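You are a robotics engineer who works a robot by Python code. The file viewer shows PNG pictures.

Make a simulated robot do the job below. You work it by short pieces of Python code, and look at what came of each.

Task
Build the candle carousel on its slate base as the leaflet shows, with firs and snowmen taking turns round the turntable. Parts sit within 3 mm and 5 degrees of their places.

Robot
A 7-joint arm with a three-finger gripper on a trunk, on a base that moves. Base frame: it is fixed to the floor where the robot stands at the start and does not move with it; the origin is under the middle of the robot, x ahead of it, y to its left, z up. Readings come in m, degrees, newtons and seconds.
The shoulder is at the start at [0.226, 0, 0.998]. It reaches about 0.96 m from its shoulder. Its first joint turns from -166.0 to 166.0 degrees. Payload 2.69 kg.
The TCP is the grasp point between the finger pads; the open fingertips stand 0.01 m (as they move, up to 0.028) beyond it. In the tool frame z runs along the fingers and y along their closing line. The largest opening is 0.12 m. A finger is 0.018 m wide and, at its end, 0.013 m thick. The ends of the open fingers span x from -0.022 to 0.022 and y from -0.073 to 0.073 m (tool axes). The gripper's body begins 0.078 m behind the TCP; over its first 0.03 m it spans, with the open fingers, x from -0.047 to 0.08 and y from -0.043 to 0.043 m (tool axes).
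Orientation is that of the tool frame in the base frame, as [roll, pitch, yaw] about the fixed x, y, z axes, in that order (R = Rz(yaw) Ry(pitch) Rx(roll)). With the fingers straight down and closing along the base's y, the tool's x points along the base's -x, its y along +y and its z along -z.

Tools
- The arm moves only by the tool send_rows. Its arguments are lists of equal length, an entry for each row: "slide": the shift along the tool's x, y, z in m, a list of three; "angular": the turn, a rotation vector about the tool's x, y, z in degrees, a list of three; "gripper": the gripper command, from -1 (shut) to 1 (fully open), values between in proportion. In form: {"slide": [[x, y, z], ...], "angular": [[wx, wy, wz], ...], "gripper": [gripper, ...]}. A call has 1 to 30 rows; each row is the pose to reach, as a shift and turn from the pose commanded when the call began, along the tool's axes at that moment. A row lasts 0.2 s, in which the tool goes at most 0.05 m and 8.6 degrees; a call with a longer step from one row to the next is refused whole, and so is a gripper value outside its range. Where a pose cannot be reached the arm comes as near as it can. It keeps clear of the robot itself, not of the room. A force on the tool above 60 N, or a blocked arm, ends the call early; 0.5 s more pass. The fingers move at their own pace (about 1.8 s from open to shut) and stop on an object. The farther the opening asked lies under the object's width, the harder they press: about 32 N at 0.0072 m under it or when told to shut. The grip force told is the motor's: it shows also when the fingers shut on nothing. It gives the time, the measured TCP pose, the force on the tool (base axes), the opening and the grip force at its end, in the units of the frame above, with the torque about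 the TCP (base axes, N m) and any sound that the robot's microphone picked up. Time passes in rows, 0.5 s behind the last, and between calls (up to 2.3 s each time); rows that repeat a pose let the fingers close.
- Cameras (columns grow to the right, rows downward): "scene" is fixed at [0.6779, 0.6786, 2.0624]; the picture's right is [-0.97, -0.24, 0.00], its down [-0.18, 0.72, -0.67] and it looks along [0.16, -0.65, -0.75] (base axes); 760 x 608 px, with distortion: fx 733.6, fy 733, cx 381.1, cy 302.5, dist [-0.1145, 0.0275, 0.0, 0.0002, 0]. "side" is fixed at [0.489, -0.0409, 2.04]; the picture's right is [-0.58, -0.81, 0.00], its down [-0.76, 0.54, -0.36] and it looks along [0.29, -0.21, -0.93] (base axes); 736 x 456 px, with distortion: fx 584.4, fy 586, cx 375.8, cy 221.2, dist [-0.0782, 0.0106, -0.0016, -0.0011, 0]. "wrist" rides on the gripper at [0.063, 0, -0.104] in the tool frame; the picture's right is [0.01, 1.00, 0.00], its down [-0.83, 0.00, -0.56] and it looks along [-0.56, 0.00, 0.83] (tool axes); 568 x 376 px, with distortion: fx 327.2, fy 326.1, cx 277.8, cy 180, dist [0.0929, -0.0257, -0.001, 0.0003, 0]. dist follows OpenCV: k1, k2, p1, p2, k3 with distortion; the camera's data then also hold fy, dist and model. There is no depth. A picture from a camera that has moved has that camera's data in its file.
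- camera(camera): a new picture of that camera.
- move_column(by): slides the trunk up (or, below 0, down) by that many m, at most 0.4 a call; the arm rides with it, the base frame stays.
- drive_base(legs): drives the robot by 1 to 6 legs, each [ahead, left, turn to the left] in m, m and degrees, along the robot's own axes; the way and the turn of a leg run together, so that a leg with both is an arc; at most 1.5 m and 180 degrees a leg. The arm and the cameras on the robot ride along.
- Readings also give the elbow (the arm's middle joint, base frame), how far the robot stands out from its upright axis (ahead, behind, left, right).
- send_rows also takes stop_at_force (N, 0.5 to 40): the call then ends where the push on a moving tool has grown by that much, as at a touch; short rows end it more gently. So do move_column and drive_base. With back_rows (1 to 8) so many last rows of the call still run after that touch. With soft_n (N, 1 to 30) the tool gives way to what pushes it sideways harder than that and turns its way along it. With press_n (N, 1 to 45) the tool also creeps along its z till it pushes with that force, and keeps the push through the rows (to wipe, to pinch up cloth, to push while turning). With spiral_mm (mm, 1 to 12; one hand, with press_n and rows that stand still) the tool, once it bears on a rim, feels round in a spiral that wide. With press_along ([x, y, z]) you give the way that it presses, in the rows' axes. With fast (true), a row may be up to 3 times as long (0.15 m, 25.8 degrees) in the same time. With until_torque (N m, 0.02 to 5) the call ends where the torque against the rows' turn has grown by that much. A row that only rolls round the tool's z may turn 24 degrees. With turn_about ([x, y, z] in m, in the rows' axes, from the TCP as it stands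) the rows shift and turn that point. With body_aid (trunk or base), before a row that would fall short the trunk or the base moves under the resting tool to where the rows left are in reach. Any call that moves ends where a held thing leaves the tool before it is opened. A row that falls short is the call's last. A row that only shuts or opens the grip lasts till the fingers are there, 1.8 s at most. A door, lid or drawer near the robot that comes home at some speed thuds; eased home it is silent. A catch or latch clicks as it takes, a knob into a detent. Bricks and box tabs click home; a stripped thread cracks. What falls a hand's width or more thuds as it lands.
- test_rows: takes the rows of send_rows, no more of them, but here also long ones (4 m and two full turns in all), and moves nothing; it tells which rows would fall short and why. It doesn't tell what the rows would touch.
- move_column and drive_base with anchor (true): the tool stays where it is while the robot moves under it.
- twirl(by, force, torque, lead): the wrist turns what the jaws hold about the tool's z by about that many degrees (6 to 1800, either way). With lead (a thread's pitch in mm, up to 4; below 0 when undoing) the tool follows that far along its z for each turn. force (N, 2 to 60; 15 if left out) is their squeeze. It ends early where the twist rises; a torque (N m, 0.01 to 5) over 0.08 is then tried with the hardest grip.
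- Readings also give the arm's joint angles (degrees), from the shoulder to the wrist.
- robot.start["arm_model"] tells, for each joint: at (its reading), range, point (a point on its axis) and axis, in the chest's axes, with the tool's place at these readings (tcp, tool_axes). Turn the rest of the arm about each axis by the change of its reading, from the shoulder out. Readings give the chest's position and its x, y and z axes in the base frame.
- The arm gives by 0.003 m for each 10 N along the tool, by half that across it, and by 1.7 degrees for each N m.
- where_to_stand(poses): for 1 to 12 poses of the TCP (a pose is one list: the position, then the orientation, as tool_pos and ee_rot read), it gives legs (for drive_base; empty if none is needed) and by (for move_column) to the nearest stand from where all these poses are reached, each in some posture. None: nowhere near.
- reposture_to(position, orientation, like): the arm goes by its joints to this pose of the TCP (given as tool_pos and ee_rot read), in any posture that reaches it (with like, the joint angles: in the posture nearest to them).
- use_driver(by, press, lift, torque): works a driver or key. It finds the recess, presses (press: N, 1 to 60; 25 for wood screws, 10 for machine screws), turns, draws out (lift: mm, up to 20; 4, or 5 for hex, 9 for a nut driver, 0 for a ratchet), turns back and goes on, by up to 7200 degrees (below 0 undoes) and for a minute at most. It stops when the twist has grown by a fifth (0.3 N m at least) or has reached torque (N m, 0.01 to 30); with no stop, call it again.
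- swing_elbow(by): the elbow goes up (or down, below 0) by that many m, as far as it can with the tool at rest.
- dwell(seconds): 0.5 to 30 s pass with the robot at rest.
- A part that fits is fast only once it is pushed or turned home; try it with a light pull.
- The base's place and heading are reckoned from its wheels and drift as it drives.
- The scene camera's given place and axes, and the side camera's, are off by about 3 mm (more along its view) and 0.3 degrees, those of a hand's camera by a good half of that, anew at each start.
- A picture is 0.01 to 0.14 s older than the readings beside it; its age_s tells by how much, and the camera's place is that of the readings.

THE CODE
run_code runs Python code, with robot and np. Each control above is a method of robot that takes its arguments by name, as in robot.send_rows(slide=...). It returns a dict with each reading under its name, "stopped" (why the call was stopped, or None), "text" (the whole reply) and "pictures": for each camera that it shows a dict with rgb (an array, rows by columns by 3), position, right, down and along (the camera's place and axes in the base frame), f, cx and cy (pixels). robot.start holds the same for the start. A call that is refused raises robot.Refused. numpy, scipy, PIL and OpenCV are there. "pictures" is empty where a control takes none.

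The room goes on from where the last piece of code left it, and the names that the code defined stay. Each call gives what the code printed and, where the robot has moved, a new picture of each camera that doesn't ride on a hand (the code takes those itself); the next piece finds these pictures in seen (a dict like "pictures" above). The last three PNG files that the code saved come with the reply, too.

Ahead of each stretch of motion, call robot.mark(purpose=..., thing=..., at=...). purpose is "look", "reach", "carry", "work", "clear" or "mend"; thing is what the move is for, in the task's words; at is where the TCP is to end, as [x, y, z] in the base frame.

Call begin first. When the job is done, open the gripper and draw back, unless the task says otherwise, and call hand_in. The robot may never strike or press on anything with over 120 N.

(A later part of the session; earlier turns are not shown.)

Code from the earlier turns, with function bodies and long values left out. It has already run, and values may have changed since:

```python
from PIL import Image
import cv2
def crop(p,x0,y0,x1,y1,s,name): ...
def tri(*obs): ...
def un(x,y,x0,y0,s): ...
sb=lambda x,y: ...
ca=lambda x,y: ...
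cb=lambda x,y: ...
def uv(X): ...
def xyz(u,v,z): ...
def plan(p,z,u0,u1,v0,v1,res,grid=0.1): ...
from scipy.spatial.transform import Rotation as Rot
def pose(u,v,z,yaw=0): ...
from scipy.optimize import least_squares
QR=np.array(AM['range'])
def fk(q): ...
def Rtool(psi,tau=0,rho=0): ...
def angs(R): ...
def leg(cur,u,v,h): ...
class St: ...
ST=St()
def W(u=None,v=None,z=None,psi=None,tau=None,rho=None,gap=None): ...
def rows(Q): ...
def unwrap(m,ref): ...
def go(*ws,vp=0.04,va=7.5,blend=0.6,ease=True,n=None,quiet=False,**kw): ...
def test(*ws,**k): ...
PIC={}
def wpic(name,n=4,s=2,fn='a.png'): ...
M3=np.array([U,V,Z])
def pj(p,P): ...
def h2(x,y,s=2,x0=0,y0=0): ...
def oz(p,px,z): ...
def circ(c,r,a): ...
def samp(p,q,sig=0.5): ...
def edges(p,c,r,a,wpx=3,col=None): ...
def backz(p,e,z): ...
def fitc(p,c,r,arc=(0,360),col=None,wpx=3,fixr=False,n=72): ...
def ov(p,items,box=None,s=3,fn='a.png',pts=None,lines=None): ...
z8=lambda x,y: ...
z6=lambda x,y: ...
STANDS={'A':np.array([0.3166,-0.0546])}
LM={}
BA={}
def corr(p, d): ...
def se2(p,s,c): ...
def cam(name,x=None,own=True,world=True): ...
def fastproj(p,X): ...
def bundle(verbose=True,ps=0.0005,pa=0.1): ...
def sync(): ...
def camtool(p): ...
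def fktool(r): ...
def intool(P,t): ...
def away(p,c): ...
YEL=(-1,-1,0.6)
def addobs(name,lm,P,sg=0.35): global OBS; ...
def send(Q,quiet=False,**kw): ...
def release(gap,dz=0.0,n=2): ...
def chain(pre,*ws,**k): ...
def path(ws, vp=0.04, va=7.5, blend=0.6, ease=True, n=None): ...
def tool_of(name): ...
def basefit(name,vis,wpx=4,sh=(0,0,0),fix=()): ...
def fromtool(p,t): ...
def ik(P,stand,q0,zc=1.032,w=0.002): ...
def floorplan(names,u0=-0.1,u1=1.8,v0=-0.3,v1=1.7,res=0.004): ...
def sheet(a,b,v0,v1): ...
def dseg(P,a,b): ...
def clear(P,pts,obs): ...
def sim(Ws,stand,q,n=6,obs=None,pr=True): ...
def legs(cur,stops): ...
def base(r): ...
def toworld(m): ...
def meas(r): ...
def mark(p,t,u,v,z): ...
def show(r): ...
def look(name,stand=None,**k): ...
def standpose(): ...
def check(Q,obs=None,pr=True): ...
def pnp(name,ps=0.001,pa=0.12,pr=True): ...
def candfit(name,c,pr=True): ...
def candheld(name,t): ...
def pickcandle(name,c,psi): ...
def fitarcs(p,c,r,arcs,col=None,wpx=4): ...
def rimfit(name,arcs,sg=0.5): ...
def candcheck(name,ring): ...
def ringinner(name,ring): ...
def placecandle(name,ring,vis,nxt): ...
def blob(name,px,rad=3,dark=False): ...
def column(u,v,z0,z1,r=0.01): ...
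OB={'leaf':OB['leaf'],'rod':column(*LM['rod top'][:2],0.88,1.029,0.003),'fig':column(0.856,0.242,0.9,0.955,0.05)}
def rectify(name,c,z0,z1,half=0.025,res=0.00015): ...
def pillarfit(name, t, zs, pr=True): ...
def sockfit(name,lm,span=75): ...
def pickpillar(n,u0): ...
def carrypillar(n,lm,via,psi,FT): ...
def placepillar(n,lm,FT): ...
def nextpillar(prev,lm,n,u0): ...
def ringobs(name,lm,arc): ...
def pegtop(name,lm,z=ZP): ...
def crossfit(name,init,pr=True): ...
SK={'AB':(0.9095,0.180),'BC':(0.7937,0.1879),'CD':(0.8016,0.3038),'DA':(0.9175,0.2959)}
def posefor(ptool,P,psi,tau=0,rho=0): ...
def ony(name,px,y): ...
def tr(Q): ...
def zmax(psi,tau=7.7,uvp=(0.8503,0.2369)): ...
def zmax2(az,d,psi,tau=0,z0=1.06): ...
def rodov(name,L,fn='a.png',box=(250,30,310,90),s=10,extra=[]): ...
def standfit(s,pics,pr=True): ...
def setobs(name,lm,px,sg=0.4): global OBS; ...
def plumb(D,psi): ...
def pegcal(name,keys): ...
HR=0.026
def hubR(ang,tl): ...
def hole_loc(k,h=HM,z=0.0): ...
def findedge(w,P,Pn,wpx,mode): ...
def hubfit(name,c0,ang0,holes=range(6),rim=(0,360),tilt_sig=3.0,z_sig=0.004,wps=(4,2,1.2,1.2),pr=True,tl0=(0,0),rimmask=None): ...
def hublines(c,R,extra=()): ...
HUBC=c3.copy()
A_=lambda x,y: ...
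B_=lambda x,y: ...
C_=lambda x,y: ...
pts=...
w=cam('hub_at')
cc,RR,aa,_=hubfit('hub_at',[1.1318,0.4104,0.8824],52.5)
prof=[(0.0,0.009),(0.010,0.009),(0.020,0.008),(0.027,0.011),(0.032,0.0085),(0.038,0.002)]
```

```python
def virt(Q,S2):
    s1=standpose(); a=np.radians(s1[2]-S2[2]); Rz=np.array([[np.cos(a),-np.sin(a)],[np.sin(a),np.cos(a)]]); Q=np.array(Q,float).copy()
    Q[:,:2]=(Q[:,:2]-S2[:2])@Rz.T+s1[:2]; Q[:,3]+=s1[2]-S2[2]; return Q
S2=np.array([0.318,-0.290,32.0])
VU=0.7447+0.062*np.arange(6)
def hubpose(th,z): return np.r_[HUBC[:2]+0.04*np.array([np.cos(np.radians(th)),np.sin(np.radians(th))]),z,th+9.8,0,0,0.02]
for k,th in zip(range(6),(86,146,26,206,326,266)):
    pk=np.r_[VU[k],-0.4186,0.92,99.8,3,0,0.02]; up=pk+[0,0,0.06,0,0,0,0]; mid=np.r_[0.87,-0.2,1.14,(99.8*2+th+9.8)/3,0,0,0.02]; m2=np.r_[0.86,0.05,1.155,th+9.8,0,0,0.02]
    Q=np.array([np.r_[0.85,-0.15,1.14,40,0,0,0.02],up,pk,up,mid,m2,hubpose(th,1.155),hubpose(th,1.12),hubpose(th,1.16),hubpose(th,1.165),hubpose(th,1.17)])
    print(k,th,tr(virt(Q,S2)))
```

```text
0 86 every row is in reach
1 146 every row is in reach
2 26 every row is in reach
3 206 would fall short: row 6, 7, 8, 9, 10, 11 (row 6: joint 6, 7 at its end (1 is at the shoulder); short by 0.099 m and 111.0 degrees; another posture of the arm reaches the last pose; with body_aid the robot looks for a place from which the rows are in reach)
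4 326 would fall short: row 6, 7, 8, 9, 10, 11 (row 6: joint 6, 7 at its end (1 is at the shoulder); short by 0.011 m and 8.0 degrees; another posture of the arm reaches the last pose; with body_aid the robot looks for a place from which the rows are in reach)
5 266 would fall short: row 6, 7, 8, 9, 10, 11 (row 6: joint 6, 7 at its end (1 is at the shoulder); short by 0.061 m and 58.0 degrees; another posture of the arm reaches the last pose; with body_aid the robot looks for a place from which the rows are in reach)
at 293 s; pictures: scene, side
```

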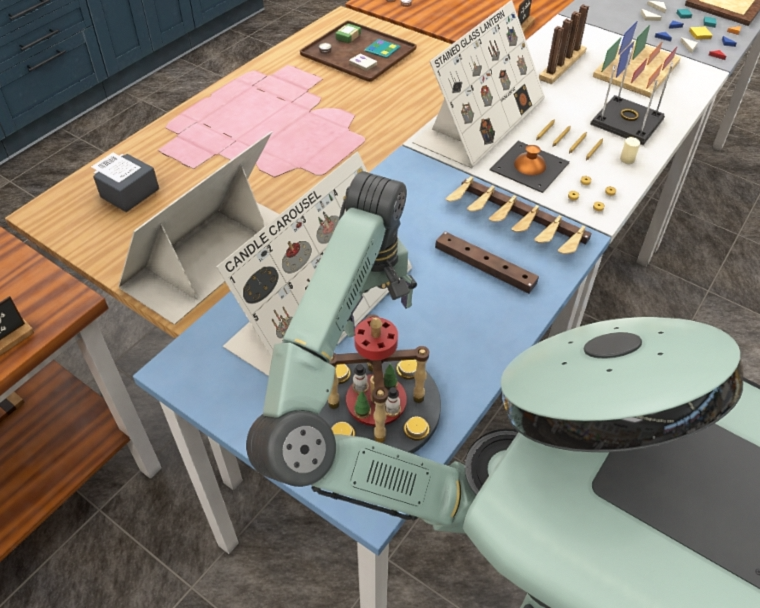

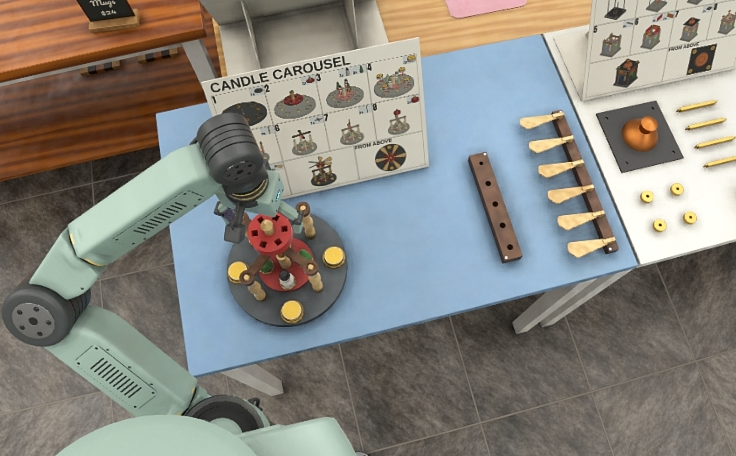

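```python
def rows(Q):
    R_=Rtool(*ST.cmd[3:6]); p0=xyz(*ST.cmd[:3]); ang=[]
    for q in Q:
        v=Rot.from_matrix(R_.T@Rtool(*q[3:6])).as_rotvec(degrees=True); n=np.linalg.norm(v); want=-(q[3]-ST.cmd[3])
        if n>1e-6 and abs(want)>170:
            v2=v*(1-360/n)
            if abs(v2[2]-want)<abs(v[2]-want): v=v2
        ang.append([float(x) for x in v])
    return dict(slide=[[float(x) for x in R_.T@(xyz(*q[:3])-p0)] for q in Q],angular=ang,gripper=[float(np.clip(q[6]/0.06-1,-1,1)) for q in Q])
for k,th in zip(range(6),(86,146,26,206,326,266)):
    pk=np.r_[VU[k],-0.4186,0.92,99.8,3,0,0.02]; up=pk+[0,0,0.06,0,0,0,0]; mid=np.r_[0.87,-0.2,1.14,(99.8*2+th+9.8)/3,0,0,0.02]; m2=np.r_[0.86,0.05,1.155,th+9.8,0,0,0.02]
    Q=np.array([np.r_[0.85,-0.15,1.14,40,0,0,0.02],up,pk,up,mid,m2,hubpose(th,1.155),hubpose(th,1.12),hubpose(th,1.16),hubpose(th,1.165),hubpose(th,1.17)])
    print(k,th,tr(virt(Q,S2)))
def rotor(ths,c=None):
    c=HUBC if c is None else c; P=[np.r_[c[:2],1.124]]+[np.r_[c[:2]+0.038*np.array([np.cos(a),np.sin(a)]),1.084] for a in np.arange(0,6.28,0.5)]
    for th in ths:
        e=np.array([np.cos(np.radians(th)),np.sin(np.radians(th))]); f=np.array([-e[1],e[0]])
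        for s,y,z in((0,0,1.10),(0.04,0.012,1.102),(0.065,0.016,1.105),(0.088,0.02,1.108),(0.1,0,1.098),(0.088,-0.02,1.086)): P.append(np.r_[c[:2]+e*(HR+s)+f*y,z])
    return np.array(P)
def simv(Q,S2,q0,obs):
    q=np.array(q0,float); worst=(9,); out=[]
    for P in Q:
        q,e,pts=ik(P[:6],tuple(S2),q,zc=1.034); c=clear(P,pts,obs); out.append((P[:4].round(3).tolist(),q.round(0).tolist(),pts[1].round(3).tolist(),c,round(e,4)))
    return out,q
c0,g0=ST.cmd.copy(),ST.gap
ST.cmd=np.r_[VU[5],-0.4186,0.92,99.8,0,0]
Q=path([W(z=0.96),W(0.98,-0.33,1.12,130),W(0.88,-0.1,1.152,200),W(0.86,0.08,1.152,275),W(*hubpose(266,1.15)[:4])],vp=0.04,blend=0.8)
ST.cmd,ST.gap=c0,g0
o,q=simv(Q,S2,[30,95,80,90,85,95,20],{'rotor':rotor([26,86,146,206,326]),'leaf':OB['leaf']})
for x in o: print(x)
```

```text
0 86 every row is in reach
1 146 every row is in reach
2 26 every row is in reach
3 206 every row is in reach
4 326 every row is in reach
5 266 every row is in reach
([1.053, -0.416, 0.941, 100.621], [18.0, 99.0, 80.0, 75.0, 84.0, 102.0, 16.0], [0.862, -0.119, 1.097], (np.float64(0.17), 'elb', 'leaf'), np.float64(0.0))
([1.046, -0.408, 0.973, 103.377], [17.0, 102.0, 78.0, 76.0, 82.0, 105.0, 13.0], [0.858, -0.114, 1.113], (np.float64(0.182), 'elb', 'leaf'), np.float64(0.0))
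([1.033, -0.393, 1.006, 108.613], [15.0, 104.0, 75.0, 78.0, 79.0, 107.0, 7.0], [0.851, -0.1, 1.13], (np.float64(0.196), 'elb', 'leaf'), np.float64(0.0))
([1.018, -0.375, 1.038, 114.605], [12.0, 107.0, 73.0, 80.0, 76.0, 109.0, 1.0], [0.843, -0.085, 1.147], (np.float64(0.197), 'elb', 'rotor'), np.float64(0.0))
([1.003, -0.357, 1.07, 120.678], [9.0, 109.0, 70.0, 81.0, 73.0, 111.0, -6.0], [0.832, -0.071, 1.165], (np.float64(0.187), 'elb', 'rotor'), np.float64(0.0))
([0.989, -0.339, 1.099, 126.897], [6.0, 112.0, 68.0, 82.0, 70.0, 113.0, -12.0], [0.821, -0.058, 1.181], (np.float64(0.175), 'elb', 'rotor'), np.float64(0.0))
([0.976, -0.318, 1.117, 133.622], [3.0, 114.0, 66.0, 84.0, 67.0, 114.0, -18.0], [0.809, -0.041, 1.191], (np.float64(0.16), 'elb', 'rotor'), np.float64(0.0))
([0.965, -0.294, 1.125, 140.878], [-1.0, 114.0, 65.0, 86.0, 65.0, 115.0, -25.0], [0.796, -0.019, 1.196], (np.float64(0.14), 'elb', 'rotor'), np.float64(0.0))
([0.954, -0.27, 1.128, 148.3], [-6.0, 115.0, 63.0, 89.0, 63.0, 115.0, -31.0], [0.781, 0.002, 1.2], (np.float64(0.121), 'elb', 'rotor'), np.float64(0.0))
([0.943, -0.245, 1.132, 155.736], [-11.0, 115.0, 62.0, 92.0, 61.0, 114.0, -38.0], [0.765, 0.023, 1.203], (np.float64(0.104), 'elb', 'rotor'), np.float64(0.0))
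([0.933, -0.221, 1.135, 163.173], [-15.0, 116.0, 61.0, 94.0, 59.0, 114.0, -43.0], [0.747, 0.042, 1.206], (np.float64(0.09), 'elb', 'rotor'), np.float64(0.0))
([0.922, -0.197, 1.139, 170.61], [-20.0, 116.0, 59.0, 96.0, 58.0, 114.0, -49.0], [0.728, 0.06, 1.209], (np.float64(0.081), 'elb', 'rotor'), np.float64(0.0))
([0.911, -0.172, 1.142, 178.047], [-25.0, 116.0, 58.0, 97.0, 57.0, 114.0, -54.0], [0.707, 0.076, 1.211], (np.float64(0.078), 'elb', 'rotor'), np.float64(0.0))
([0.901, -0.148, 1.145, 185.484], [-29.0, 117.0, 57.0, 99.0, 55.0, 114.0, -59.0], [0.686, 0.09, 1.213], (np.float64(0.08), 'elb', 'rotor'), np.float64(0.0))
([0.891, -0.124, 1.149, 192.921], [-34.0, 117.0, 56.0, 99.0, 54.0, 115.0, -63.0], [0.664, 0.102, 1.215], (np.float64(0.086), 'elb', 'rotor'), np.float64(0.0))
([0.882, -0.101, 1.151, 200.358], [-38.0, 117.0, 55.0, 100.0, 54.0, 115.0, -67.0], [0.644, 0.112, 1.217], (np.float64(0.096), 'elb', 'rotor'), np.float64(0.0))
([0.878, -0.082, 1.152, 207.794], [-41.0, 118.0, 56.0, 100.0, 53.0, 115.0, -71.0], [0.628, 0.118, 1.218], (np.float64(0.105), 'elb', 'rotor'), np.float64(0.0))
([0.876, -0.063, 1.152, 215.231], [-44.0, 118.0, 56.0, 99.0, 53.0, 114.0, -76.0], [0.614, 0.122, 1.221], (np.float64(0.114), 'elb', 'rotor'), np.float64(0.0))
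([0.874, -0.046, 1.152, 222.668], [-46.0, 119.0, 57.0, 99.0, 53.0, 114.0, -80.0], [0.601, 0.125, 1.223], (np.float64(0.124), 'elb', 'rotor'), np.float64(0.0))
([0.872, -0.028, 1.152, 230.105], [-49.0, 119.0, 58.0, 98.0, 54.0, 113.0, -84.0], [0.588, 0.127, 1.225], (np.float64(0.133), 'elb', 'rotor'), np.float64(0.0))
([0.87, -0.01, 1.152, 237.542], [-51.0, 120.0, 58.0, 97.0, 54.0, 113.0, -88.0], [0.576, 0.128, 1.228], (np.float64(0.143), 'elb', 'rotor'), np.float64(0.0))
([0.868, 0.008, 1.152, 244.979], [-53.0, 120.0, 59.0, 96.0, 54.0, 113.0, -92.0], [0.566, 0.129, 1.23], (np.float64(0.153), 'elb', 'rotor'), np.float64(0.0))
([0.866, 0.026, 1.152, 252.416], [-55.0, 121.0, 61.0, 95.0, 54.0, 112.0, -96.0], [0.556, 0.129, 1.233], (np.float64(0.162), 'elb', 'rotor'), np.float64(0.0))
([0.864, 0.044, 1.152, 259.842], [-57.0, 121.0, 62.0, 94.0, 54.0, 112.0, -100.0], [0.547, 0.128, 1.235], (np.float64(0.169), 'cam', 'rotor'), np.float64(0.0))
([0.862, 0.062, 1.152, 267.016], [-58.0, 122.0, 63.0, 92.0, 54.0, 111.0, -103.0], [0.539, 0.127, 1.237], (np.float64(0.155), 'cam', 'rotor'), np.float64(0.0))
([0.86, 0.086, 1.152, 272.542], [-60.0, 122.0, 65.0, 90.0, 55.0, 111.0, -105.0], [0.534, 0.128, 1.237], (np.float64(0.14), 'cam', 'rotor'), np.float64(0.0))
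([0.858, 0.119, 1.151, 274.917], [-60.0, 121.0, 66.0, 86.0, 58.0, 112.0, -102.0], [0.531, 0.131, 1.233], (np.float64(0.124), 'cam', 'rotor'), np.float64(0.0))
([0.856, 0.158, 1.151, 275.49], [-60.0, 120.0, 68.0, 81.0, 61.0, 113.0, -97.0], [0.531, 0.135, 1.228], (np.float64(0.111), 'hand', 'rotor'), np.float64(0.0))
([0.854, 0.187, 1.15, 275.697], [-60.0, 120.0, 70.0, 77.0, 63.0, 114.0, -92.0], [0.535, 0.137, 1.224], (np.float64(0.097), 'hand', 'rotor'), np.float64(0.0))
([0.853, 0.203, 1.15, 275.8], [-59.0, 120.0, 70.0, 74.0, 64.0, 115.0, -90.0], [0.537, 0.138, 1.222], (np.float64(0.092), 'hand', 'rotor'), np.float64(0.0))
at 293 s; pictures: scene, side
```

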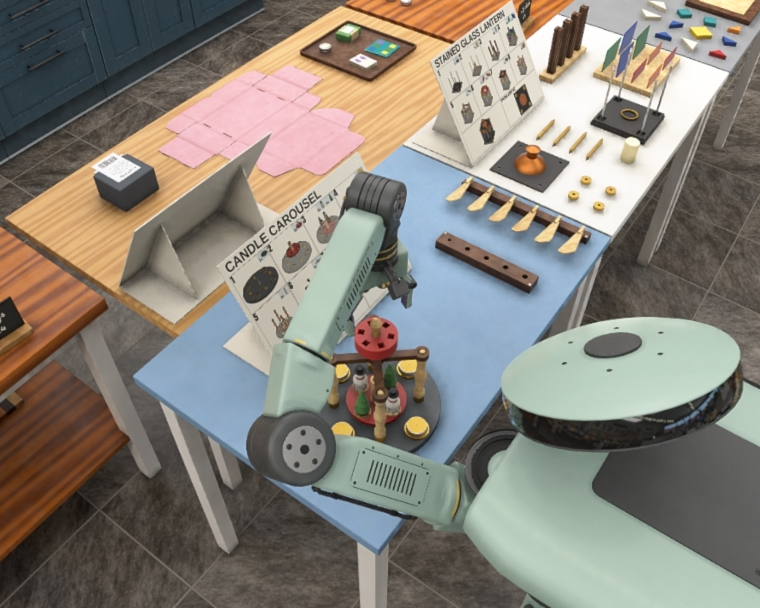

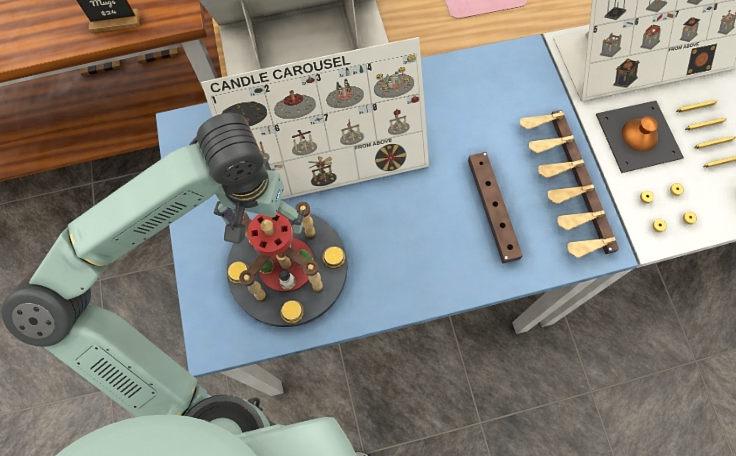

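```python
OB['rotor']=rotor([]); OB.pop('rod',None)
ST.cmd=tool_of('hub_after')
Q=path([W(0.853,0.232,1.168,-15,0,0,0.026),W(0.80,0.12,1.165,68)],vp=[0.012,0.03],blend=0.7); s=tr(Q); print(s)
cl,er=check(Q,{k:OB[k] for k in('leaf','cross','rotor')})
q=np.array(ST.r['joint angles'],float); s1=np.array(standpose())
for P in Q: q,e,pts=ik(P[:6],tuple(s1),q,zc=1.034)
dh=S2[2]-s1[2]; a=np.radians(s1[2]+dh/2); l=np.array([[np.cos(a),np.sin(a)],[-np.sin(a),np.cos(a)]])@(S2[:2]-s1[:2])/np.sinc(np.radians(dh/2)/np.pi); LG=[float(l[0]),float(l[1]),float(dh)]; print(LG)
c=s1.copy(); worst=[]
for i in range(41):
    a=np.radians(c[2]-s1[2]); Rz=np.array([[np.cos(a),-np.sin(a)],[np.sin(a),np.cos(a)]]); mv=lambda P:np.r_[Rz@(P[:2]-s1[:2])+c[:2],P[2:]]
    P=mv(Q[-1][:6]); P[3]+=c[2]-s1[2]
    worst.append(clear(P,[mv(x) for x in pts],{k:OB[k] for k in('leaf','cross','rotor')}))
    h=np.radians(c[2]+dh/80); c=c+np.r_[np.array([[np.cos(h),-np.sin(h)],[np.sin(h),np.cos(h)]])@l/40,dh/40]
print(min(worst),c.round(3),P.round(3))
```

```text
every row is in reach
check: rows 15 clear (np.float64(0.091), 'hand', 'rotor') at [  0.855   0.238   1.155 -23.136] err 0.0000 q end [-24. 124.  57. 101.  48. 110.  17.] margin [118.   0.  90.  43. 116.   4.  46.] elbow end [0.803 0.451 1.254] zmin 1.241
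[-0.16637062368779645, -0.6393752772236585, 32.06068184421712]
(np.float64(0.108), 'elb', 'rotor') [ 0.323 -0.306 32.802] [  0.868  -0.231   1.165 100.061   0.      0.   ]
at 293 s; pictures: scene, side
```

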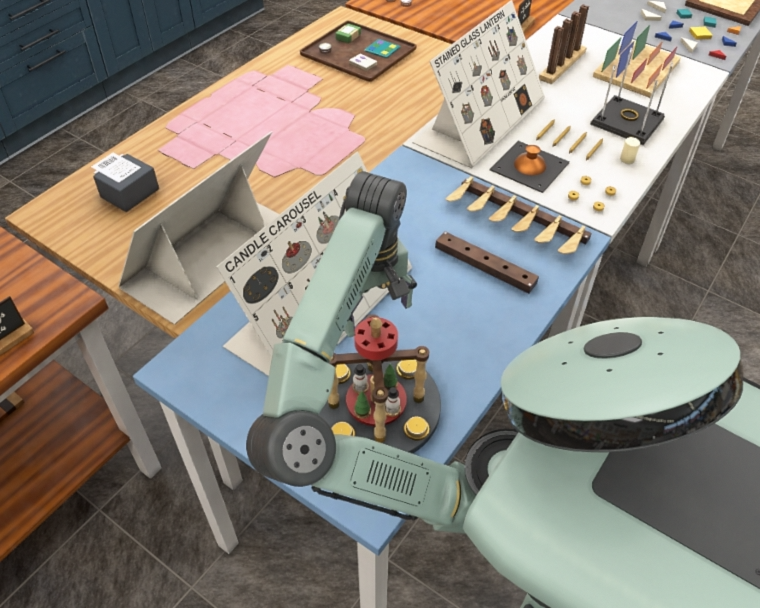

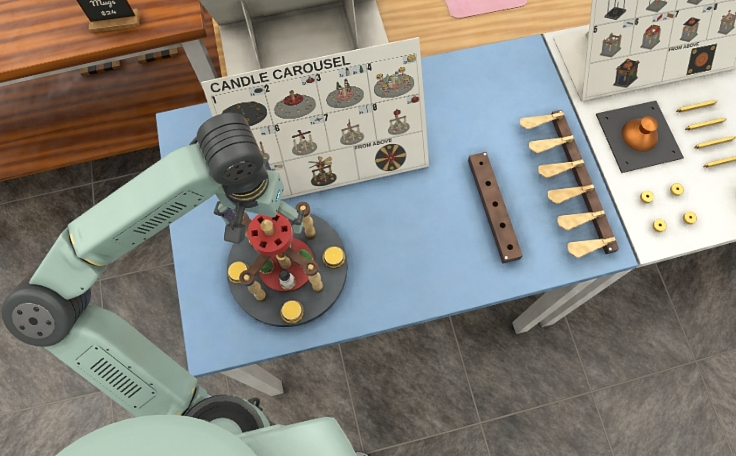

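```python
Q=path([W(0.853,0.232,1.166,-15,0,0),W(0.80,0.12,1.16,68,0,0,0.026)],vp=[0.012,0.03],blend=0.7)
mark('reach','vane',VU[0],-0.4186,0.92)
r=send(Q)
def drive_to(name,LG):
    old=ST.stand; b0=base(ST.r); s0=np.array(standpose())
    r=robot.drive_base(legs=[LG]); ST.r=r; print(r['text'])
    b1=base(r); m=toworld(np.r_[b1[:2],0,b1[2]]); STANDS[name]=b1[:2].copy(); BA['s'+name]=np.array([m[0]-b1[0],m[1]-b1[1],BA['s'+old][2],0]); ST.stand=name
    ST.cmd=unwrap(meas(r),ST.cmd+[0,0,0,LG[2],0,0]); print(ST.cmd.round(4),standpose())
if not r['stopped']:
    drive_to('W',LG); p=look('W0',fn='a.png')
```

```text
t 296.5 | uvz [0.8018 0.1221 1.1599] ang [68.3  0.5 -0.1] F [-1.1  0.8 -0.4] M [-0.01  0.01  0.02] gap 0.0262 gf 0.0
   q [-23.3, 124.0, 57.2, 101.0, 47.9, 109.9, 16.3] elbow [0.808 0.454 1.251]
   meas-cmd mm [ 1.8  2.1 -0.1] [ 0.34  0.5  -0.1 ] rows 15
clock: 301.9
tool_pos: [0.7557, -0.509, 1.1589]
ee_rot: [-179.9, 0.4, -99.2]
contact_force: [-0.1, 0.2, -0.1]
moment: [-0.01, 0.01, -0.01]
finger_gap: 0.0262
grip_force: 0.0
joint angles: [-23.2, 124.1, 57.2, 100.9, 47.9, 109.9, 16.5]
elbow: [0.6862, -0.1854, 1.2507]
trunk travel left (down, up): [-0.612, 0.001]
robot x, y, heading: [0.2142, -0.3809, 12.9]
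stands out: [0.578, 0.306, 0.306, 0.33]
chest position: [0.3395, -0.3532, 1.0357]
chest axes: [[0.975, 0.2221, 0.0001], [-0.2221, 0.975, -0.0002], [-0.0001, 0.0002, 1.0]]
[  0.8729  -0.2209   1.1589 100.5393   0.4     -0.1   ] (np.float64(0.3199728028641291), np.float64(-0.28323093074631595), np.float64(32.63931815578288))
  cam-cmd [-0.2  1.3  1.5] [0.04 0.   0.  ]  fk-cmd [-0.4 -1.   2. ]
at 302 s; pictures: scene, side, a.png
```

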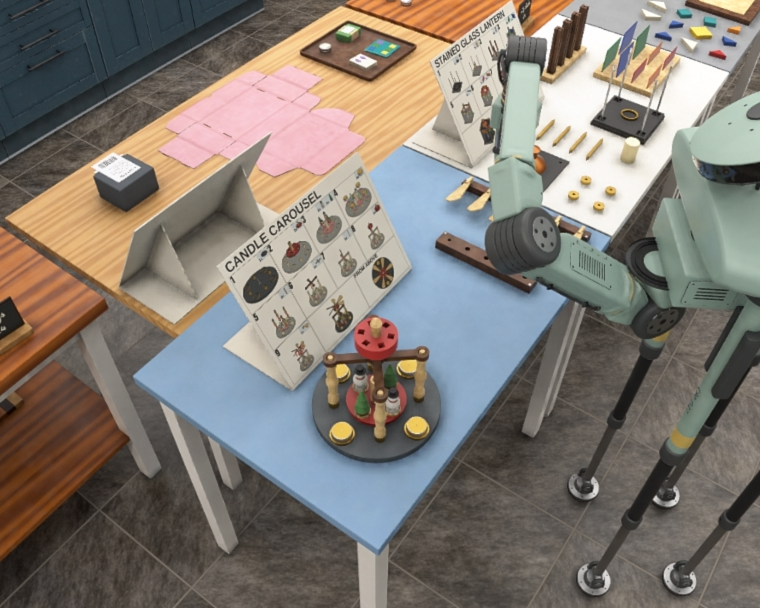

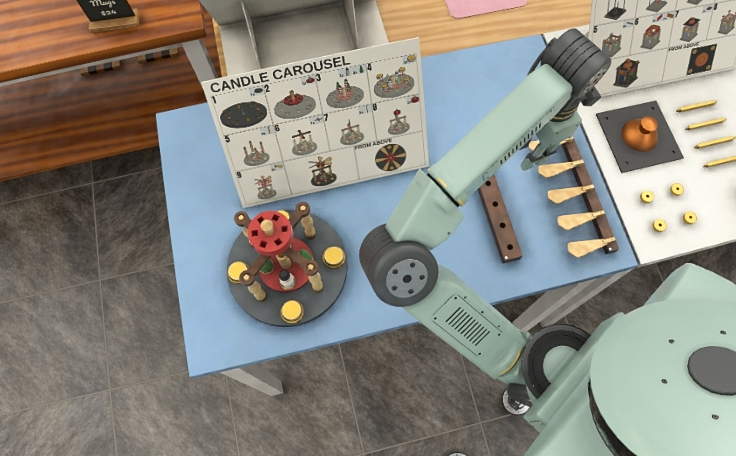

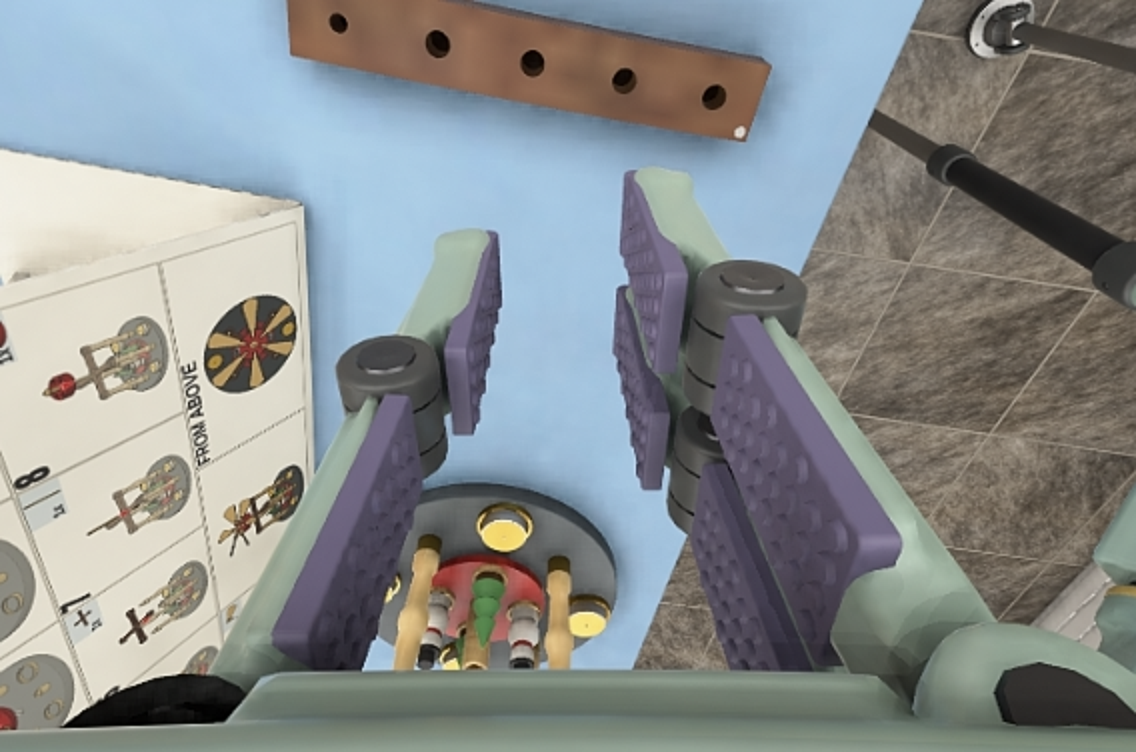

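```python
setobs('W0','rackdot',blob('W0',h2(740,132),3),0.3)
LM['rodhole']=np.array([0.9830,-0.2180,0.882]); setobs('W0','rodhole',h2(338,22),0.8)
setobs('W0','ringB',h2(505,527),2.0)
print({k:LM['ring'+k].round(4) for k in 'ABCD'})
standfit('W',['W0'])
w=cam('W0'); o=fitc(w,LM['ringB'],0.0233,col=YEL,wpx=3,fixr=True); print(((o[0]-LM['ringB'])*1000).round(1),o[2]); addobs('W0','ringB',o[0],0.5)
standfit('W',['W0']); t=pnp('W0'); w=cam('W0'); print(standpose())
it=[(LM['ring'+k],0.0233) for k in 'ABCD']+[(LM['sock'+k],0.0105) for k in SK]+[((*LM[k][:2],0.882),0.0066) for k in('p1','p2','p3','p4')]+[(LM['rodhole'],0.0047)]
ov(w,it,s=2,fn='a.png')
```

```text
{'A': array([0.9546, 0.2351, 0.8822]), 'B': array([0.8488, 0.1429, 0.8822]), 'C': array([0.7565, 0.2486, 0.8822]), 'D': array([0.8623, 0.3409, 0.8822])}
stand W change mm [-2.2 -2.1] deg -0.23 [('rackdot', [-0.0, -0.0]), ('rodhole', [0.3, 0.2]), ('ringB', [-1.0, -0.4])]
[-1.  -0.4  0. ] 0.23436708615315155
stand W change mm [-0.1  0.9] deg -0.10 [('rackdot', [0.0, -0.1]), ('rodhole', [0.3, 0.5]), ('ringB', [-0.3, 0.2])]
  pnp [ 0.  -0.1 -0. ] [0.01 0.   0.  ] rms 0.27 tool [  0.8707  -0.2241   1.1604 100.2488   0.4154  -0.105 ]
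(np.float64(0.3176512070970715), np.float64(-0.2844491904306787), np.float64(32.30933496870794))
at 302 s; pictures: a.png
```

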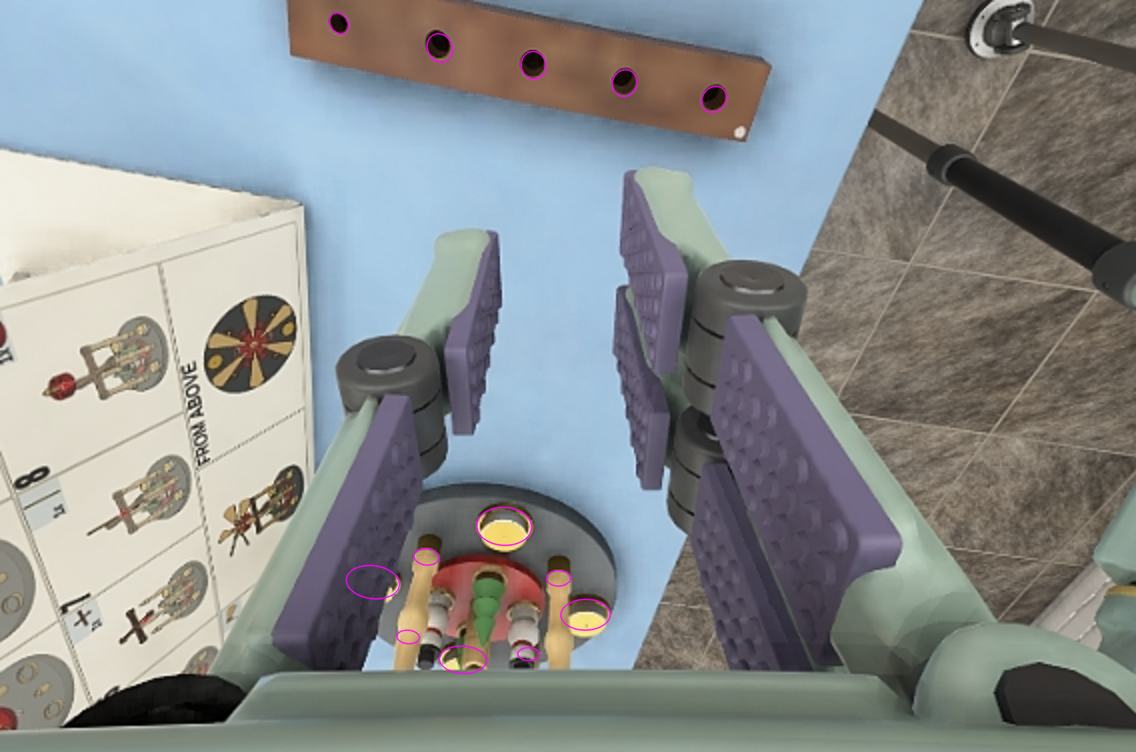

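```python
def vR(th,droop=0,roll=0): return Rot.from_euler('ZYX',[th,droop,roll],degrees=True).as_matrix()
def Ruv(T): return M3@Rtool(*T[3:6])
def T_from(P,R,rel,ref):
    """tool pose for a vane at (P,R); rel=(p,Rr): the tool in the vane's frame"""
    return unwrap(np.r_[P+R@rel[0],angs(M3.T@R@rel[1])],ref)
def rel_of(P,R,T): return (R.T@(np.array(T[:3])-P),R.T@Ruv(T))
YAW=9.8
REL=(np.array([0.014,0.0011,0.023]),Ruv([0,0,0,YAW,0,0]))
VP=[np.array([u_,-0.4326,0.8965]) for u_ in VU]
Tg=T_from(VP[0],vR(90,3.3),REL,[0,0,0,100,0,0]); print(Tg.round(4))
ST.cmd=t.copy()
Q=path([W(0.78,-0.38,1.03,*Tg[3:]),W(*Tg[:2],0.98),W(*Tg[:2],0.948)],vp=[0.04,0.03,0.014],blend=0.8); s=tr(Q); print(s)
cl,er=check(Q,{k:OB[k] for k in('leaf','cross','rotor')})
if cl>0.03 and s.startswith('every'):
    mark('reach','vane',*Tg[:3]); send(Q); p=look('v0_pre',fn='a.png')
```

```text
[ 0.7436 -0.4173  0.9187 99.816  -3.2518  0.5623]
every row is in reach
check: rows 12 clear (np.float64(0.19), 'elb', 'rotor') at [  0.862  -0.239   1.148 100.207] err 0.0000 q end [  3. 123.  77. 130.  57.  74. -21.] margin [141.   0.  70.  17. 107.   7. 151.] elbow end [ 0.784 -0.049  1.24 ] zmin 1.240
t 304.5 | uvz [ 0.7433 -0.4204  0.9461] ang [99.9 -3.   0.6] F [ 0.7  0.3 -0.3] M [-0.01 -0.02  0.02] gap 0.0262 gf 0.1
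   q [8.4, 108.4, 71.8, 130.3, 65.4, 88.5, -29.5] elbow [ 0.834 -0.057  1.156]
   meas-cmd mm [-0.3 -3.1 -1.9] [0.09 0.25 0.04] rows 12
  cam-cmd [ 2.2 -2.  -1.9] [ 0.05  0.31 -0.06]  fk-cmd [-0.9 -1.5 -1.1]
at 305 s; pictures: scene, side, a.png
```

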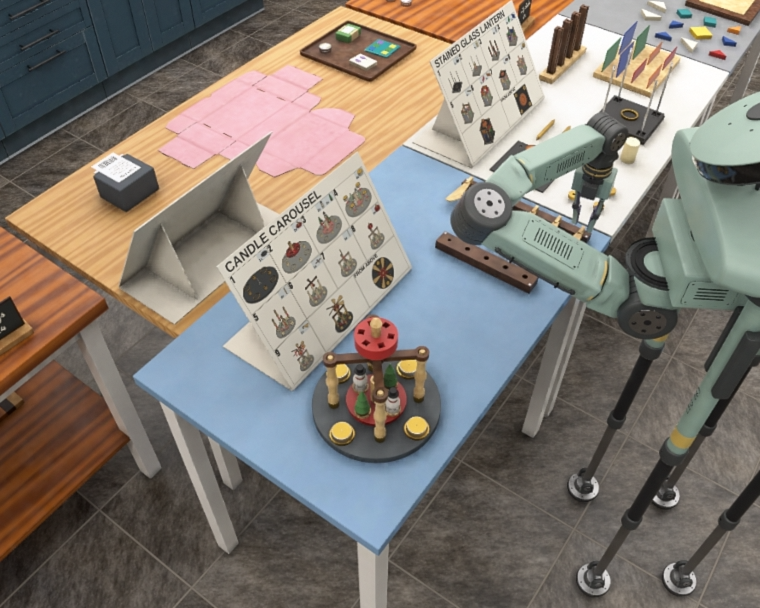

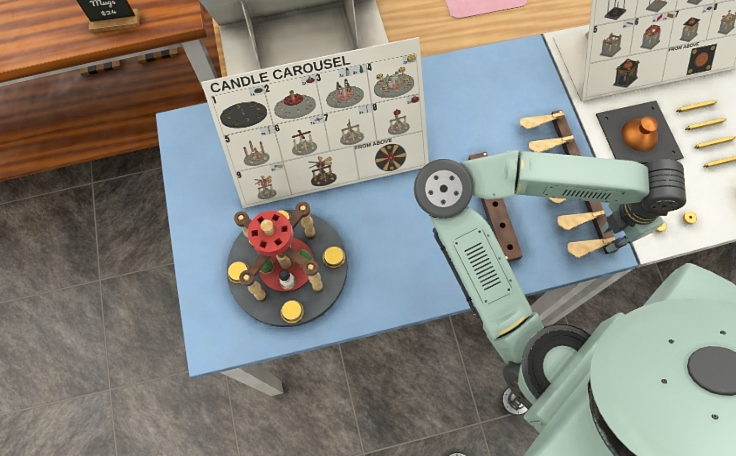

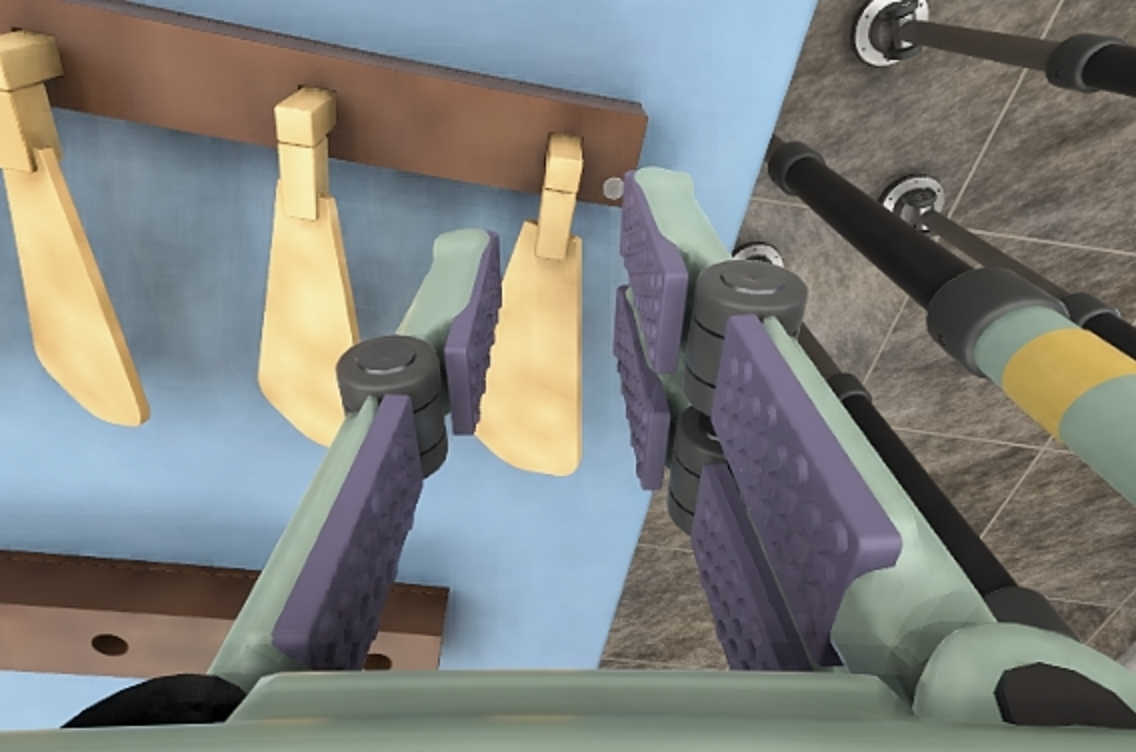

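```python
crop(PIC['v0_pre'],245,60,315,145,12,'a.png'); crop(PIC['v0_pre'],120,35,190,120,12,'b.png'); crop(PIC['v0_pre'],0,5,90,220,5,'c.png')
w=cam('v0_pre'); b=blob('v0_pre',h2(613,188),5); print(oz(w,b,0.8794).round(4),LM['vdot'].round(4))
```

```text
[ 0.7318 -0.4308  0.8794] [ 0.7293 -0.4277  0.8794]
at 305 s; pictures: a.png, b.png, c.png
```

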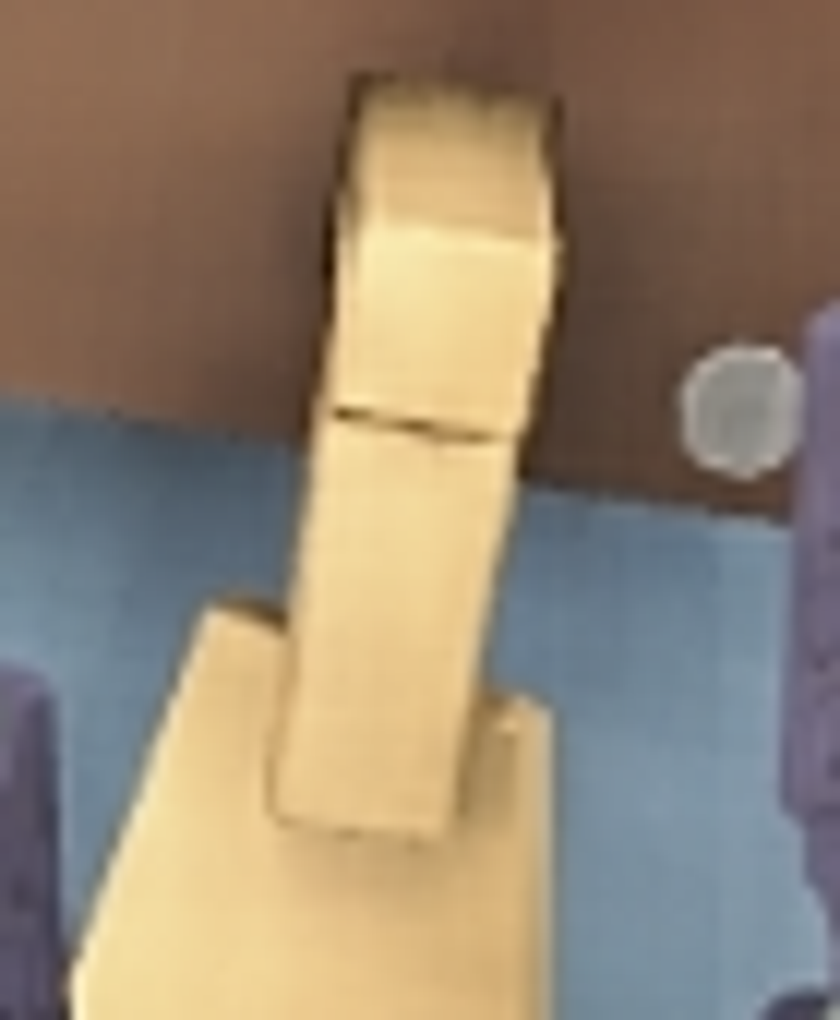

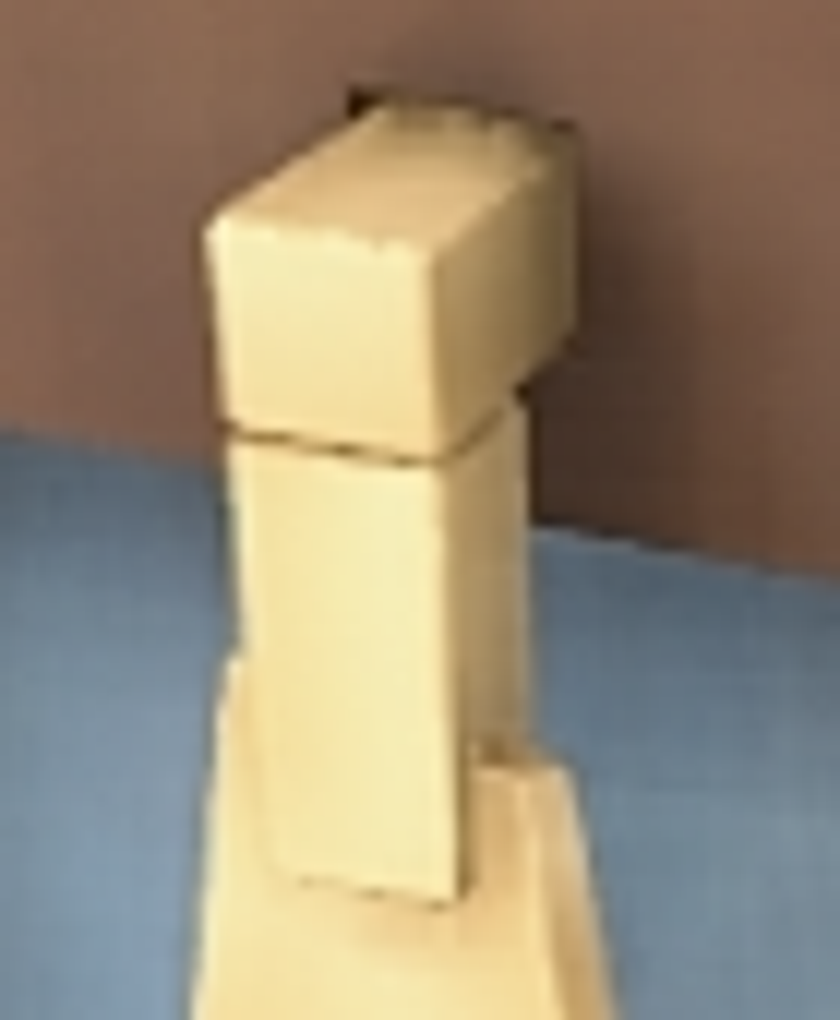

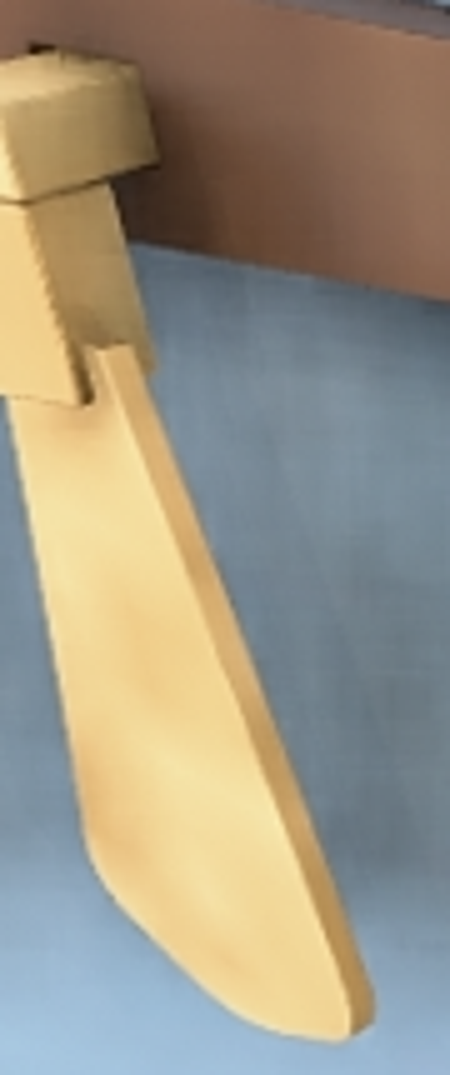

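```python
DIM0=dict(a=0.0038,sn=0.022,hn=0.010,sb=0.016,wb=0.0085,zb=-0.005,pitch=0.52,tb=0.003,k=0.2)
def vpt(D,name,s=None):
    a=D['a']; e=np.array([0,np.cos(D['pitch']),np.sin(D['pitch'])]); n=np.array([0,-e[2],e[1]])
    def bl(s,side,face): return np.array([s,0,D['zb']])+e*side*(D['wb']+D['k']*(s-D['sb']))+n*face*D['tb']/2
    sg={'U':1,'D':-1}[name[-1]]; nm=name[:-1]
    if nm=='back': return np.array([-a,sg*a,0])
    if nm=='seam': return np.array([a,sg*a,0])
    if nm=='end': return np.array([D['sn'],sg*a,0])
    if nm=='seamlow': return np.array([a,sg*a,-D['hn']])
    if nm=='endlow': return np.array([D['sn'],sg*a,-D['hn']])
    if nm=='roottop': return bl(D['sb'],sg,1)
    if nm=='rootlow': return bl(D['sb'],sg,-1)
    if nm=='edgetop': return bl(s,sg,1)
    if nm=='edgelow': return bl(s,sg,-1)
    if nm in('meetroot','meetend'):
        y=sg*a; return np.array([D['sb'] if nm=='meetroot' else D['sn'],y,D['zb']+y*np.tan(D['pitch'])+D['tb']/2/np.cos(D['pitch'])])
VO=[]
def add(pic,box,k,d):
    for nm,(x,y) in d.items(): VO.append((pic,k,nm,np.array(un(x,y,*box))))
add('v0_pre',(245,60,12),0,dict(backD=(343,222),backU=(558,245),seamD=(325,410),seamU=(522,442),endD=(275,822),endU=(447,842),roottopD=(207,610),roottopU=(512,712),rootlowU=(552,705)))
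add('v0_pre',(120,35,12),1,dict(backD=(208,225),backU=(432,255),seamD=(226,433),seamU=(447,465),endD=(275,878),endU=(458,908),seamlowU=(522,400),roottopU=(525,768),rootlowU=(565,768),meetrootU=(475,765),roottopD=(228,660)))
add('v0_pre',(0,5,5),2,dict(seamU=(22,203),seamlowU=(108,183),endU=(83,405),roottopU=(105,350),rootlowU=(133,347),endlowU=(157,370),meetendU=(92,398),edgetopU=(335,970),edgelowU=(362,965),edgetopD=(82,825)))
add('v0_pre',(0,0,2),0,dict(edgelowU=(581,440),edgetopD=(480,405)))
add('v0_pre',(0,0,2),1,dict(edgetopD=(260,365),edgelowU=(357,330)))
add('V0',(170,60,5.5),2,dict(backU=(250,560),backD=(220,578),seamU=(276,590),seamD=(246,606),endU=(334,649),endD=(305,666),roottopU=(336,616),edgetopD=(425,815),edgelowU=(560,790)))
add('V0',(170,60,5.5),1,dict(backU=(510,390),backD=(477,410),seamU=(535,420),seamD=(503,441),endU=(590,489),endD=(560,510),rootlowU=(593,451),edgetopD=(655,688),edgelowU=(820,658)))
add('V0',(300,80,18),0,dict(backU=(280,272),backD=(162,345),seamU=(368,390),seamD=(250,468),endU=(533,640),endD=(420,712),rootlowU=(545,502),roottopD=(283,622)))
add('p4_pre',(5,115,15),2,dict(backU=(122,280),backD=(172,408),seamU=(272,288),seamD=(322,415),endU=(630,312),endD=(672,432),seamlowU=(385,208),meetendD=(718,375)))
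add('p4_pre',(0,90,5),2,dict(edgelowU=(560,178),edgetopD=(640,318)))
add('rod_up',(100,0,5.5),2,dict(backU=(577,517),backD=(603,541),seamU=(592,497),seamD=(620,520),endU=(648,446),endD=(676,470),roottopD=(676,483),edgetopD=(900,320),edgelowU=(770,220)))
add('rod_up',(100,0,5.5),1,dict(backU=(350,316),backD=(381,343),seamU=(370,290),seamD=(402,316),endU=(424,234),endD=(454,260),roottopD=(460,280),rootlowU=(394,237),edgetopD=(690,112)))
pics=['v0_pre','V0','p4_pre','rod_up']; keys=list(DIM0); fr=[i for i,o in enumerate(VO) if o[2].startswith('edge')]
CAMS={p_:cam(p_) for p_ in pics}
def unpack(x):
    D={k:x[i] for i,k in enumerate(keys)}; V=x[9:27].reshape(3,6); C=x[27:39].reshape(4,3); S=dict(zip(fr,x[39:])); return D,V,C,S
def f(x):
    D,V,C,S=unpack(x); out=[]
    for i,(pic,k,nm,px) in enumerate(VO):
        P=V[k,:3]+vR(*V[k,3:])@vpt(D,nm,S.get(i))+C[pics.index(pic)]; out.append((fastproj(CAMS[pic],P[None])[0]-px)/0.35)
    out+= [(C[0]-[0.0025,-0.0031,0])/[0.001,0.001,0.0012],C[1:].ravel()/0.001,V[:,5]/0.5]
    return np.concatenate(out)
x0=np.r_[[DIM0[k] for k in keys],np.concatenate([np.r_[VP[k],90,3.3,0] for k in range(3)]),[0.0025,-0.0031,0],np.zeros(9),[0.08]*len(fr)]
s=least_squares(f,x0,loss='soft_l1',f_scale=1.5,x_scale='jac'); DIM,V,C,S=unpack(s.x)
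sd=np.sqrt(np.diag(np.linalg.pinv(s.jac.T@s.jac)))
print({k:(round(DIM[k],4),round(sd[i],4)) for i,k in enumerate(keys)},np.degrees(DIM['pitch'])); print(V.round(4)); print((C*1000).round(1))
res=np.linalg.norm(s.fun[:2*len(VO)].reshape(-1,2),axis=1)*0.35; print('rms',np.sqrt((res**2).mean()),[(VO[i][:3],res[i].round(1)) for i in np.argsort(-res)[:6]])
for nm in('rootlowU','roottopU','meetrootD','meetendD','roottopD'): print(nm,(vpt(DIM,nm)*1000).round(1))
print('edge low U at 36',(vpt(DIM,'edgelowU',0.036)*1000).round(1),'yaw',np.degrees(np.arctan(DIM['k']*np.cos(DIM['pitch']))))
```

```text
{'a': (np.float64(0.0039), np.float64(0.0)), 'sn': (np.float64(0.0216), np.float64(0.0001)), 'hn': (np.float64(0.011), np.float64(0.0002)), 'sb': (np.float64(0.0161), np.float64(0.0001)), 'wb': (np.float64(0.0079), np.float64(0.0001)), 'zb': (np.float64(-0.0057), np.float64(0.0002)), 'pitch': (np.float64(0.477), np.float64(0.0143)), 'tb': (np.float64(0.0025), np.float64(0.0002)), 'k': (np.float64(0.1897), np.float64(0.005))} 27.332467146885072
[[ 0.7449 -0.4326  0.8948 91.6845  1.1424  0.2833]
 [ 0.8064 -0.4325  0.8963 90.2534  2.0261 -0.3452]
 [ 0.8684 -0.4323  0.8965 90.7309  1.902  -0.0005]]
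[[ 2.2 -2.7 -1. ]
 [-0.1 -0.1  0.1]
 [ 0.1 -0.4  0.8]
 [ 0.3  0.1 -0.2]]
rms 0.9076401115253894 [(('v0_pre', 0, 'edgetopD'), np.float64(6.7)), (('v0_pre', 0, 'roottopU'), np.float64(1.4)), (('V0', 2, 'roottopU'), np.float64(1.4)), (('v0_pre', 2, 'meetendU'), np.float64(1.3)), (('v0_pre', 1, 'endD'), np.float64(1.3)), (('rod_up', 1, 'edgetopD'), np.float64(1.2))]
rootlowU [16.1  7.6 -3.2]
roottopU [16.1  6.4 -1. ]
meetrootD [16.1 -3.9 -6.3]
meetendD [21.6 -3.9 -6.3]
roottopD [16.1 -7.6 -8.2]
edge low U at 36 [36.  10.9 -1.5] yaw 9.567225131111986
at 305 s; pictures: none, as the robot has not moved
```

```python
VO=[o for o in VO if o[:3]!=('v0_pre',0,'edgetopD')]; fr=[i for i,o in enumerate(VO) if o[2].startswith('edge')]
f0=f
def f2(x):
    D,V,C,S=unpack(x); return np.r_[f0(x),(V[:,2]-V[:,2].mean())/0.0001,(V[:,4]-V[:,4].mean())/0.2]
x0=np.r_[s.x[:39],[0.08]*len(fr)]
s=least_squares(f2,x0,loss='soft_l1',f_scale=1.5,x_scale='jac'); DIM,V,C,S=unpack(s.x)
print({k:round(float(DIM[k]),4) for k in keys},np.degrees(DIM['pitch'])); print(V.round(4)); print((C*1000).round(1))
def bladeview(pic,k,face=1):
    e=np.array([0,np.cos(DIM['pitch']),np.sin(DIM['pitch'])]); n=np.array([0,-e[2],e[1]])
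    ss,ww=np.meshgrid(np.arange(0.0,0.11,0.000125),np.arange(-0.028,0.028,0.000125))
    L=np.c_[ss.ravel(),0*ss.ravel(),0*ss.ravel()+DIM['zb']]+ww.ravel()[:,None]*e+n*face*DIM['tb']/2
    q=fastproj(CAMS[pic],V[k,:3]+L@vR(*V[k,3:]).T+C[pics.index(pic)]).astype(np.float32).reshape(*ss.shape,2)
    im=cv2.remap(CAMS[pic]['rgb'],q[...,0],q[...,1],cv2.INTER_CUBIC)
    for x in range(0,880,80): im[:,x]=(im[:,x]*0.6).astype(np.uint8)
    for y in range(224-160,448,80): im[y]=(im[y]*0.6).astype(np.uint8)
    return im
Image.fromarray(np.r_[np.concatenate([bladeview('v0_pre',0),bladeview('v0_pre',2)],1),np.concatenate([bladeview('V0',1),bladeview('rod_up',2)],1),np.concatenate([bladeview('p4_pre',2),bladeview('v0_pre',1)],1)]).save('a.png')
```

```text
{'a': 0.0039, 'sn': 0.0216, 'hn': 0.011, 'sb': 0.0161, 'wb': 0.0079, 'zb': -0.0058, 'pitch': 0.4967, 'tb': 0.0025, 'k': 0.202} 28.458532357595395
[[ 0.7447 -0.4332  0.8964 90.9729  1.8759 -0.1192]
 [ 0.8064 -0.4326  0.8964 90.3369  1.874  -0.0902]
 [ 0.8685 -0.4324  0.8964 90.6867  1.8573  0.092 ]]
[[ 2.2 -2.6 -1.2]
 [-0.2 -0.2  0.3]
 [ 0.1 -0.4  0.8]
 [ 0.4  0.1 -0.3]]
at 305 s; pictures: a.png
```

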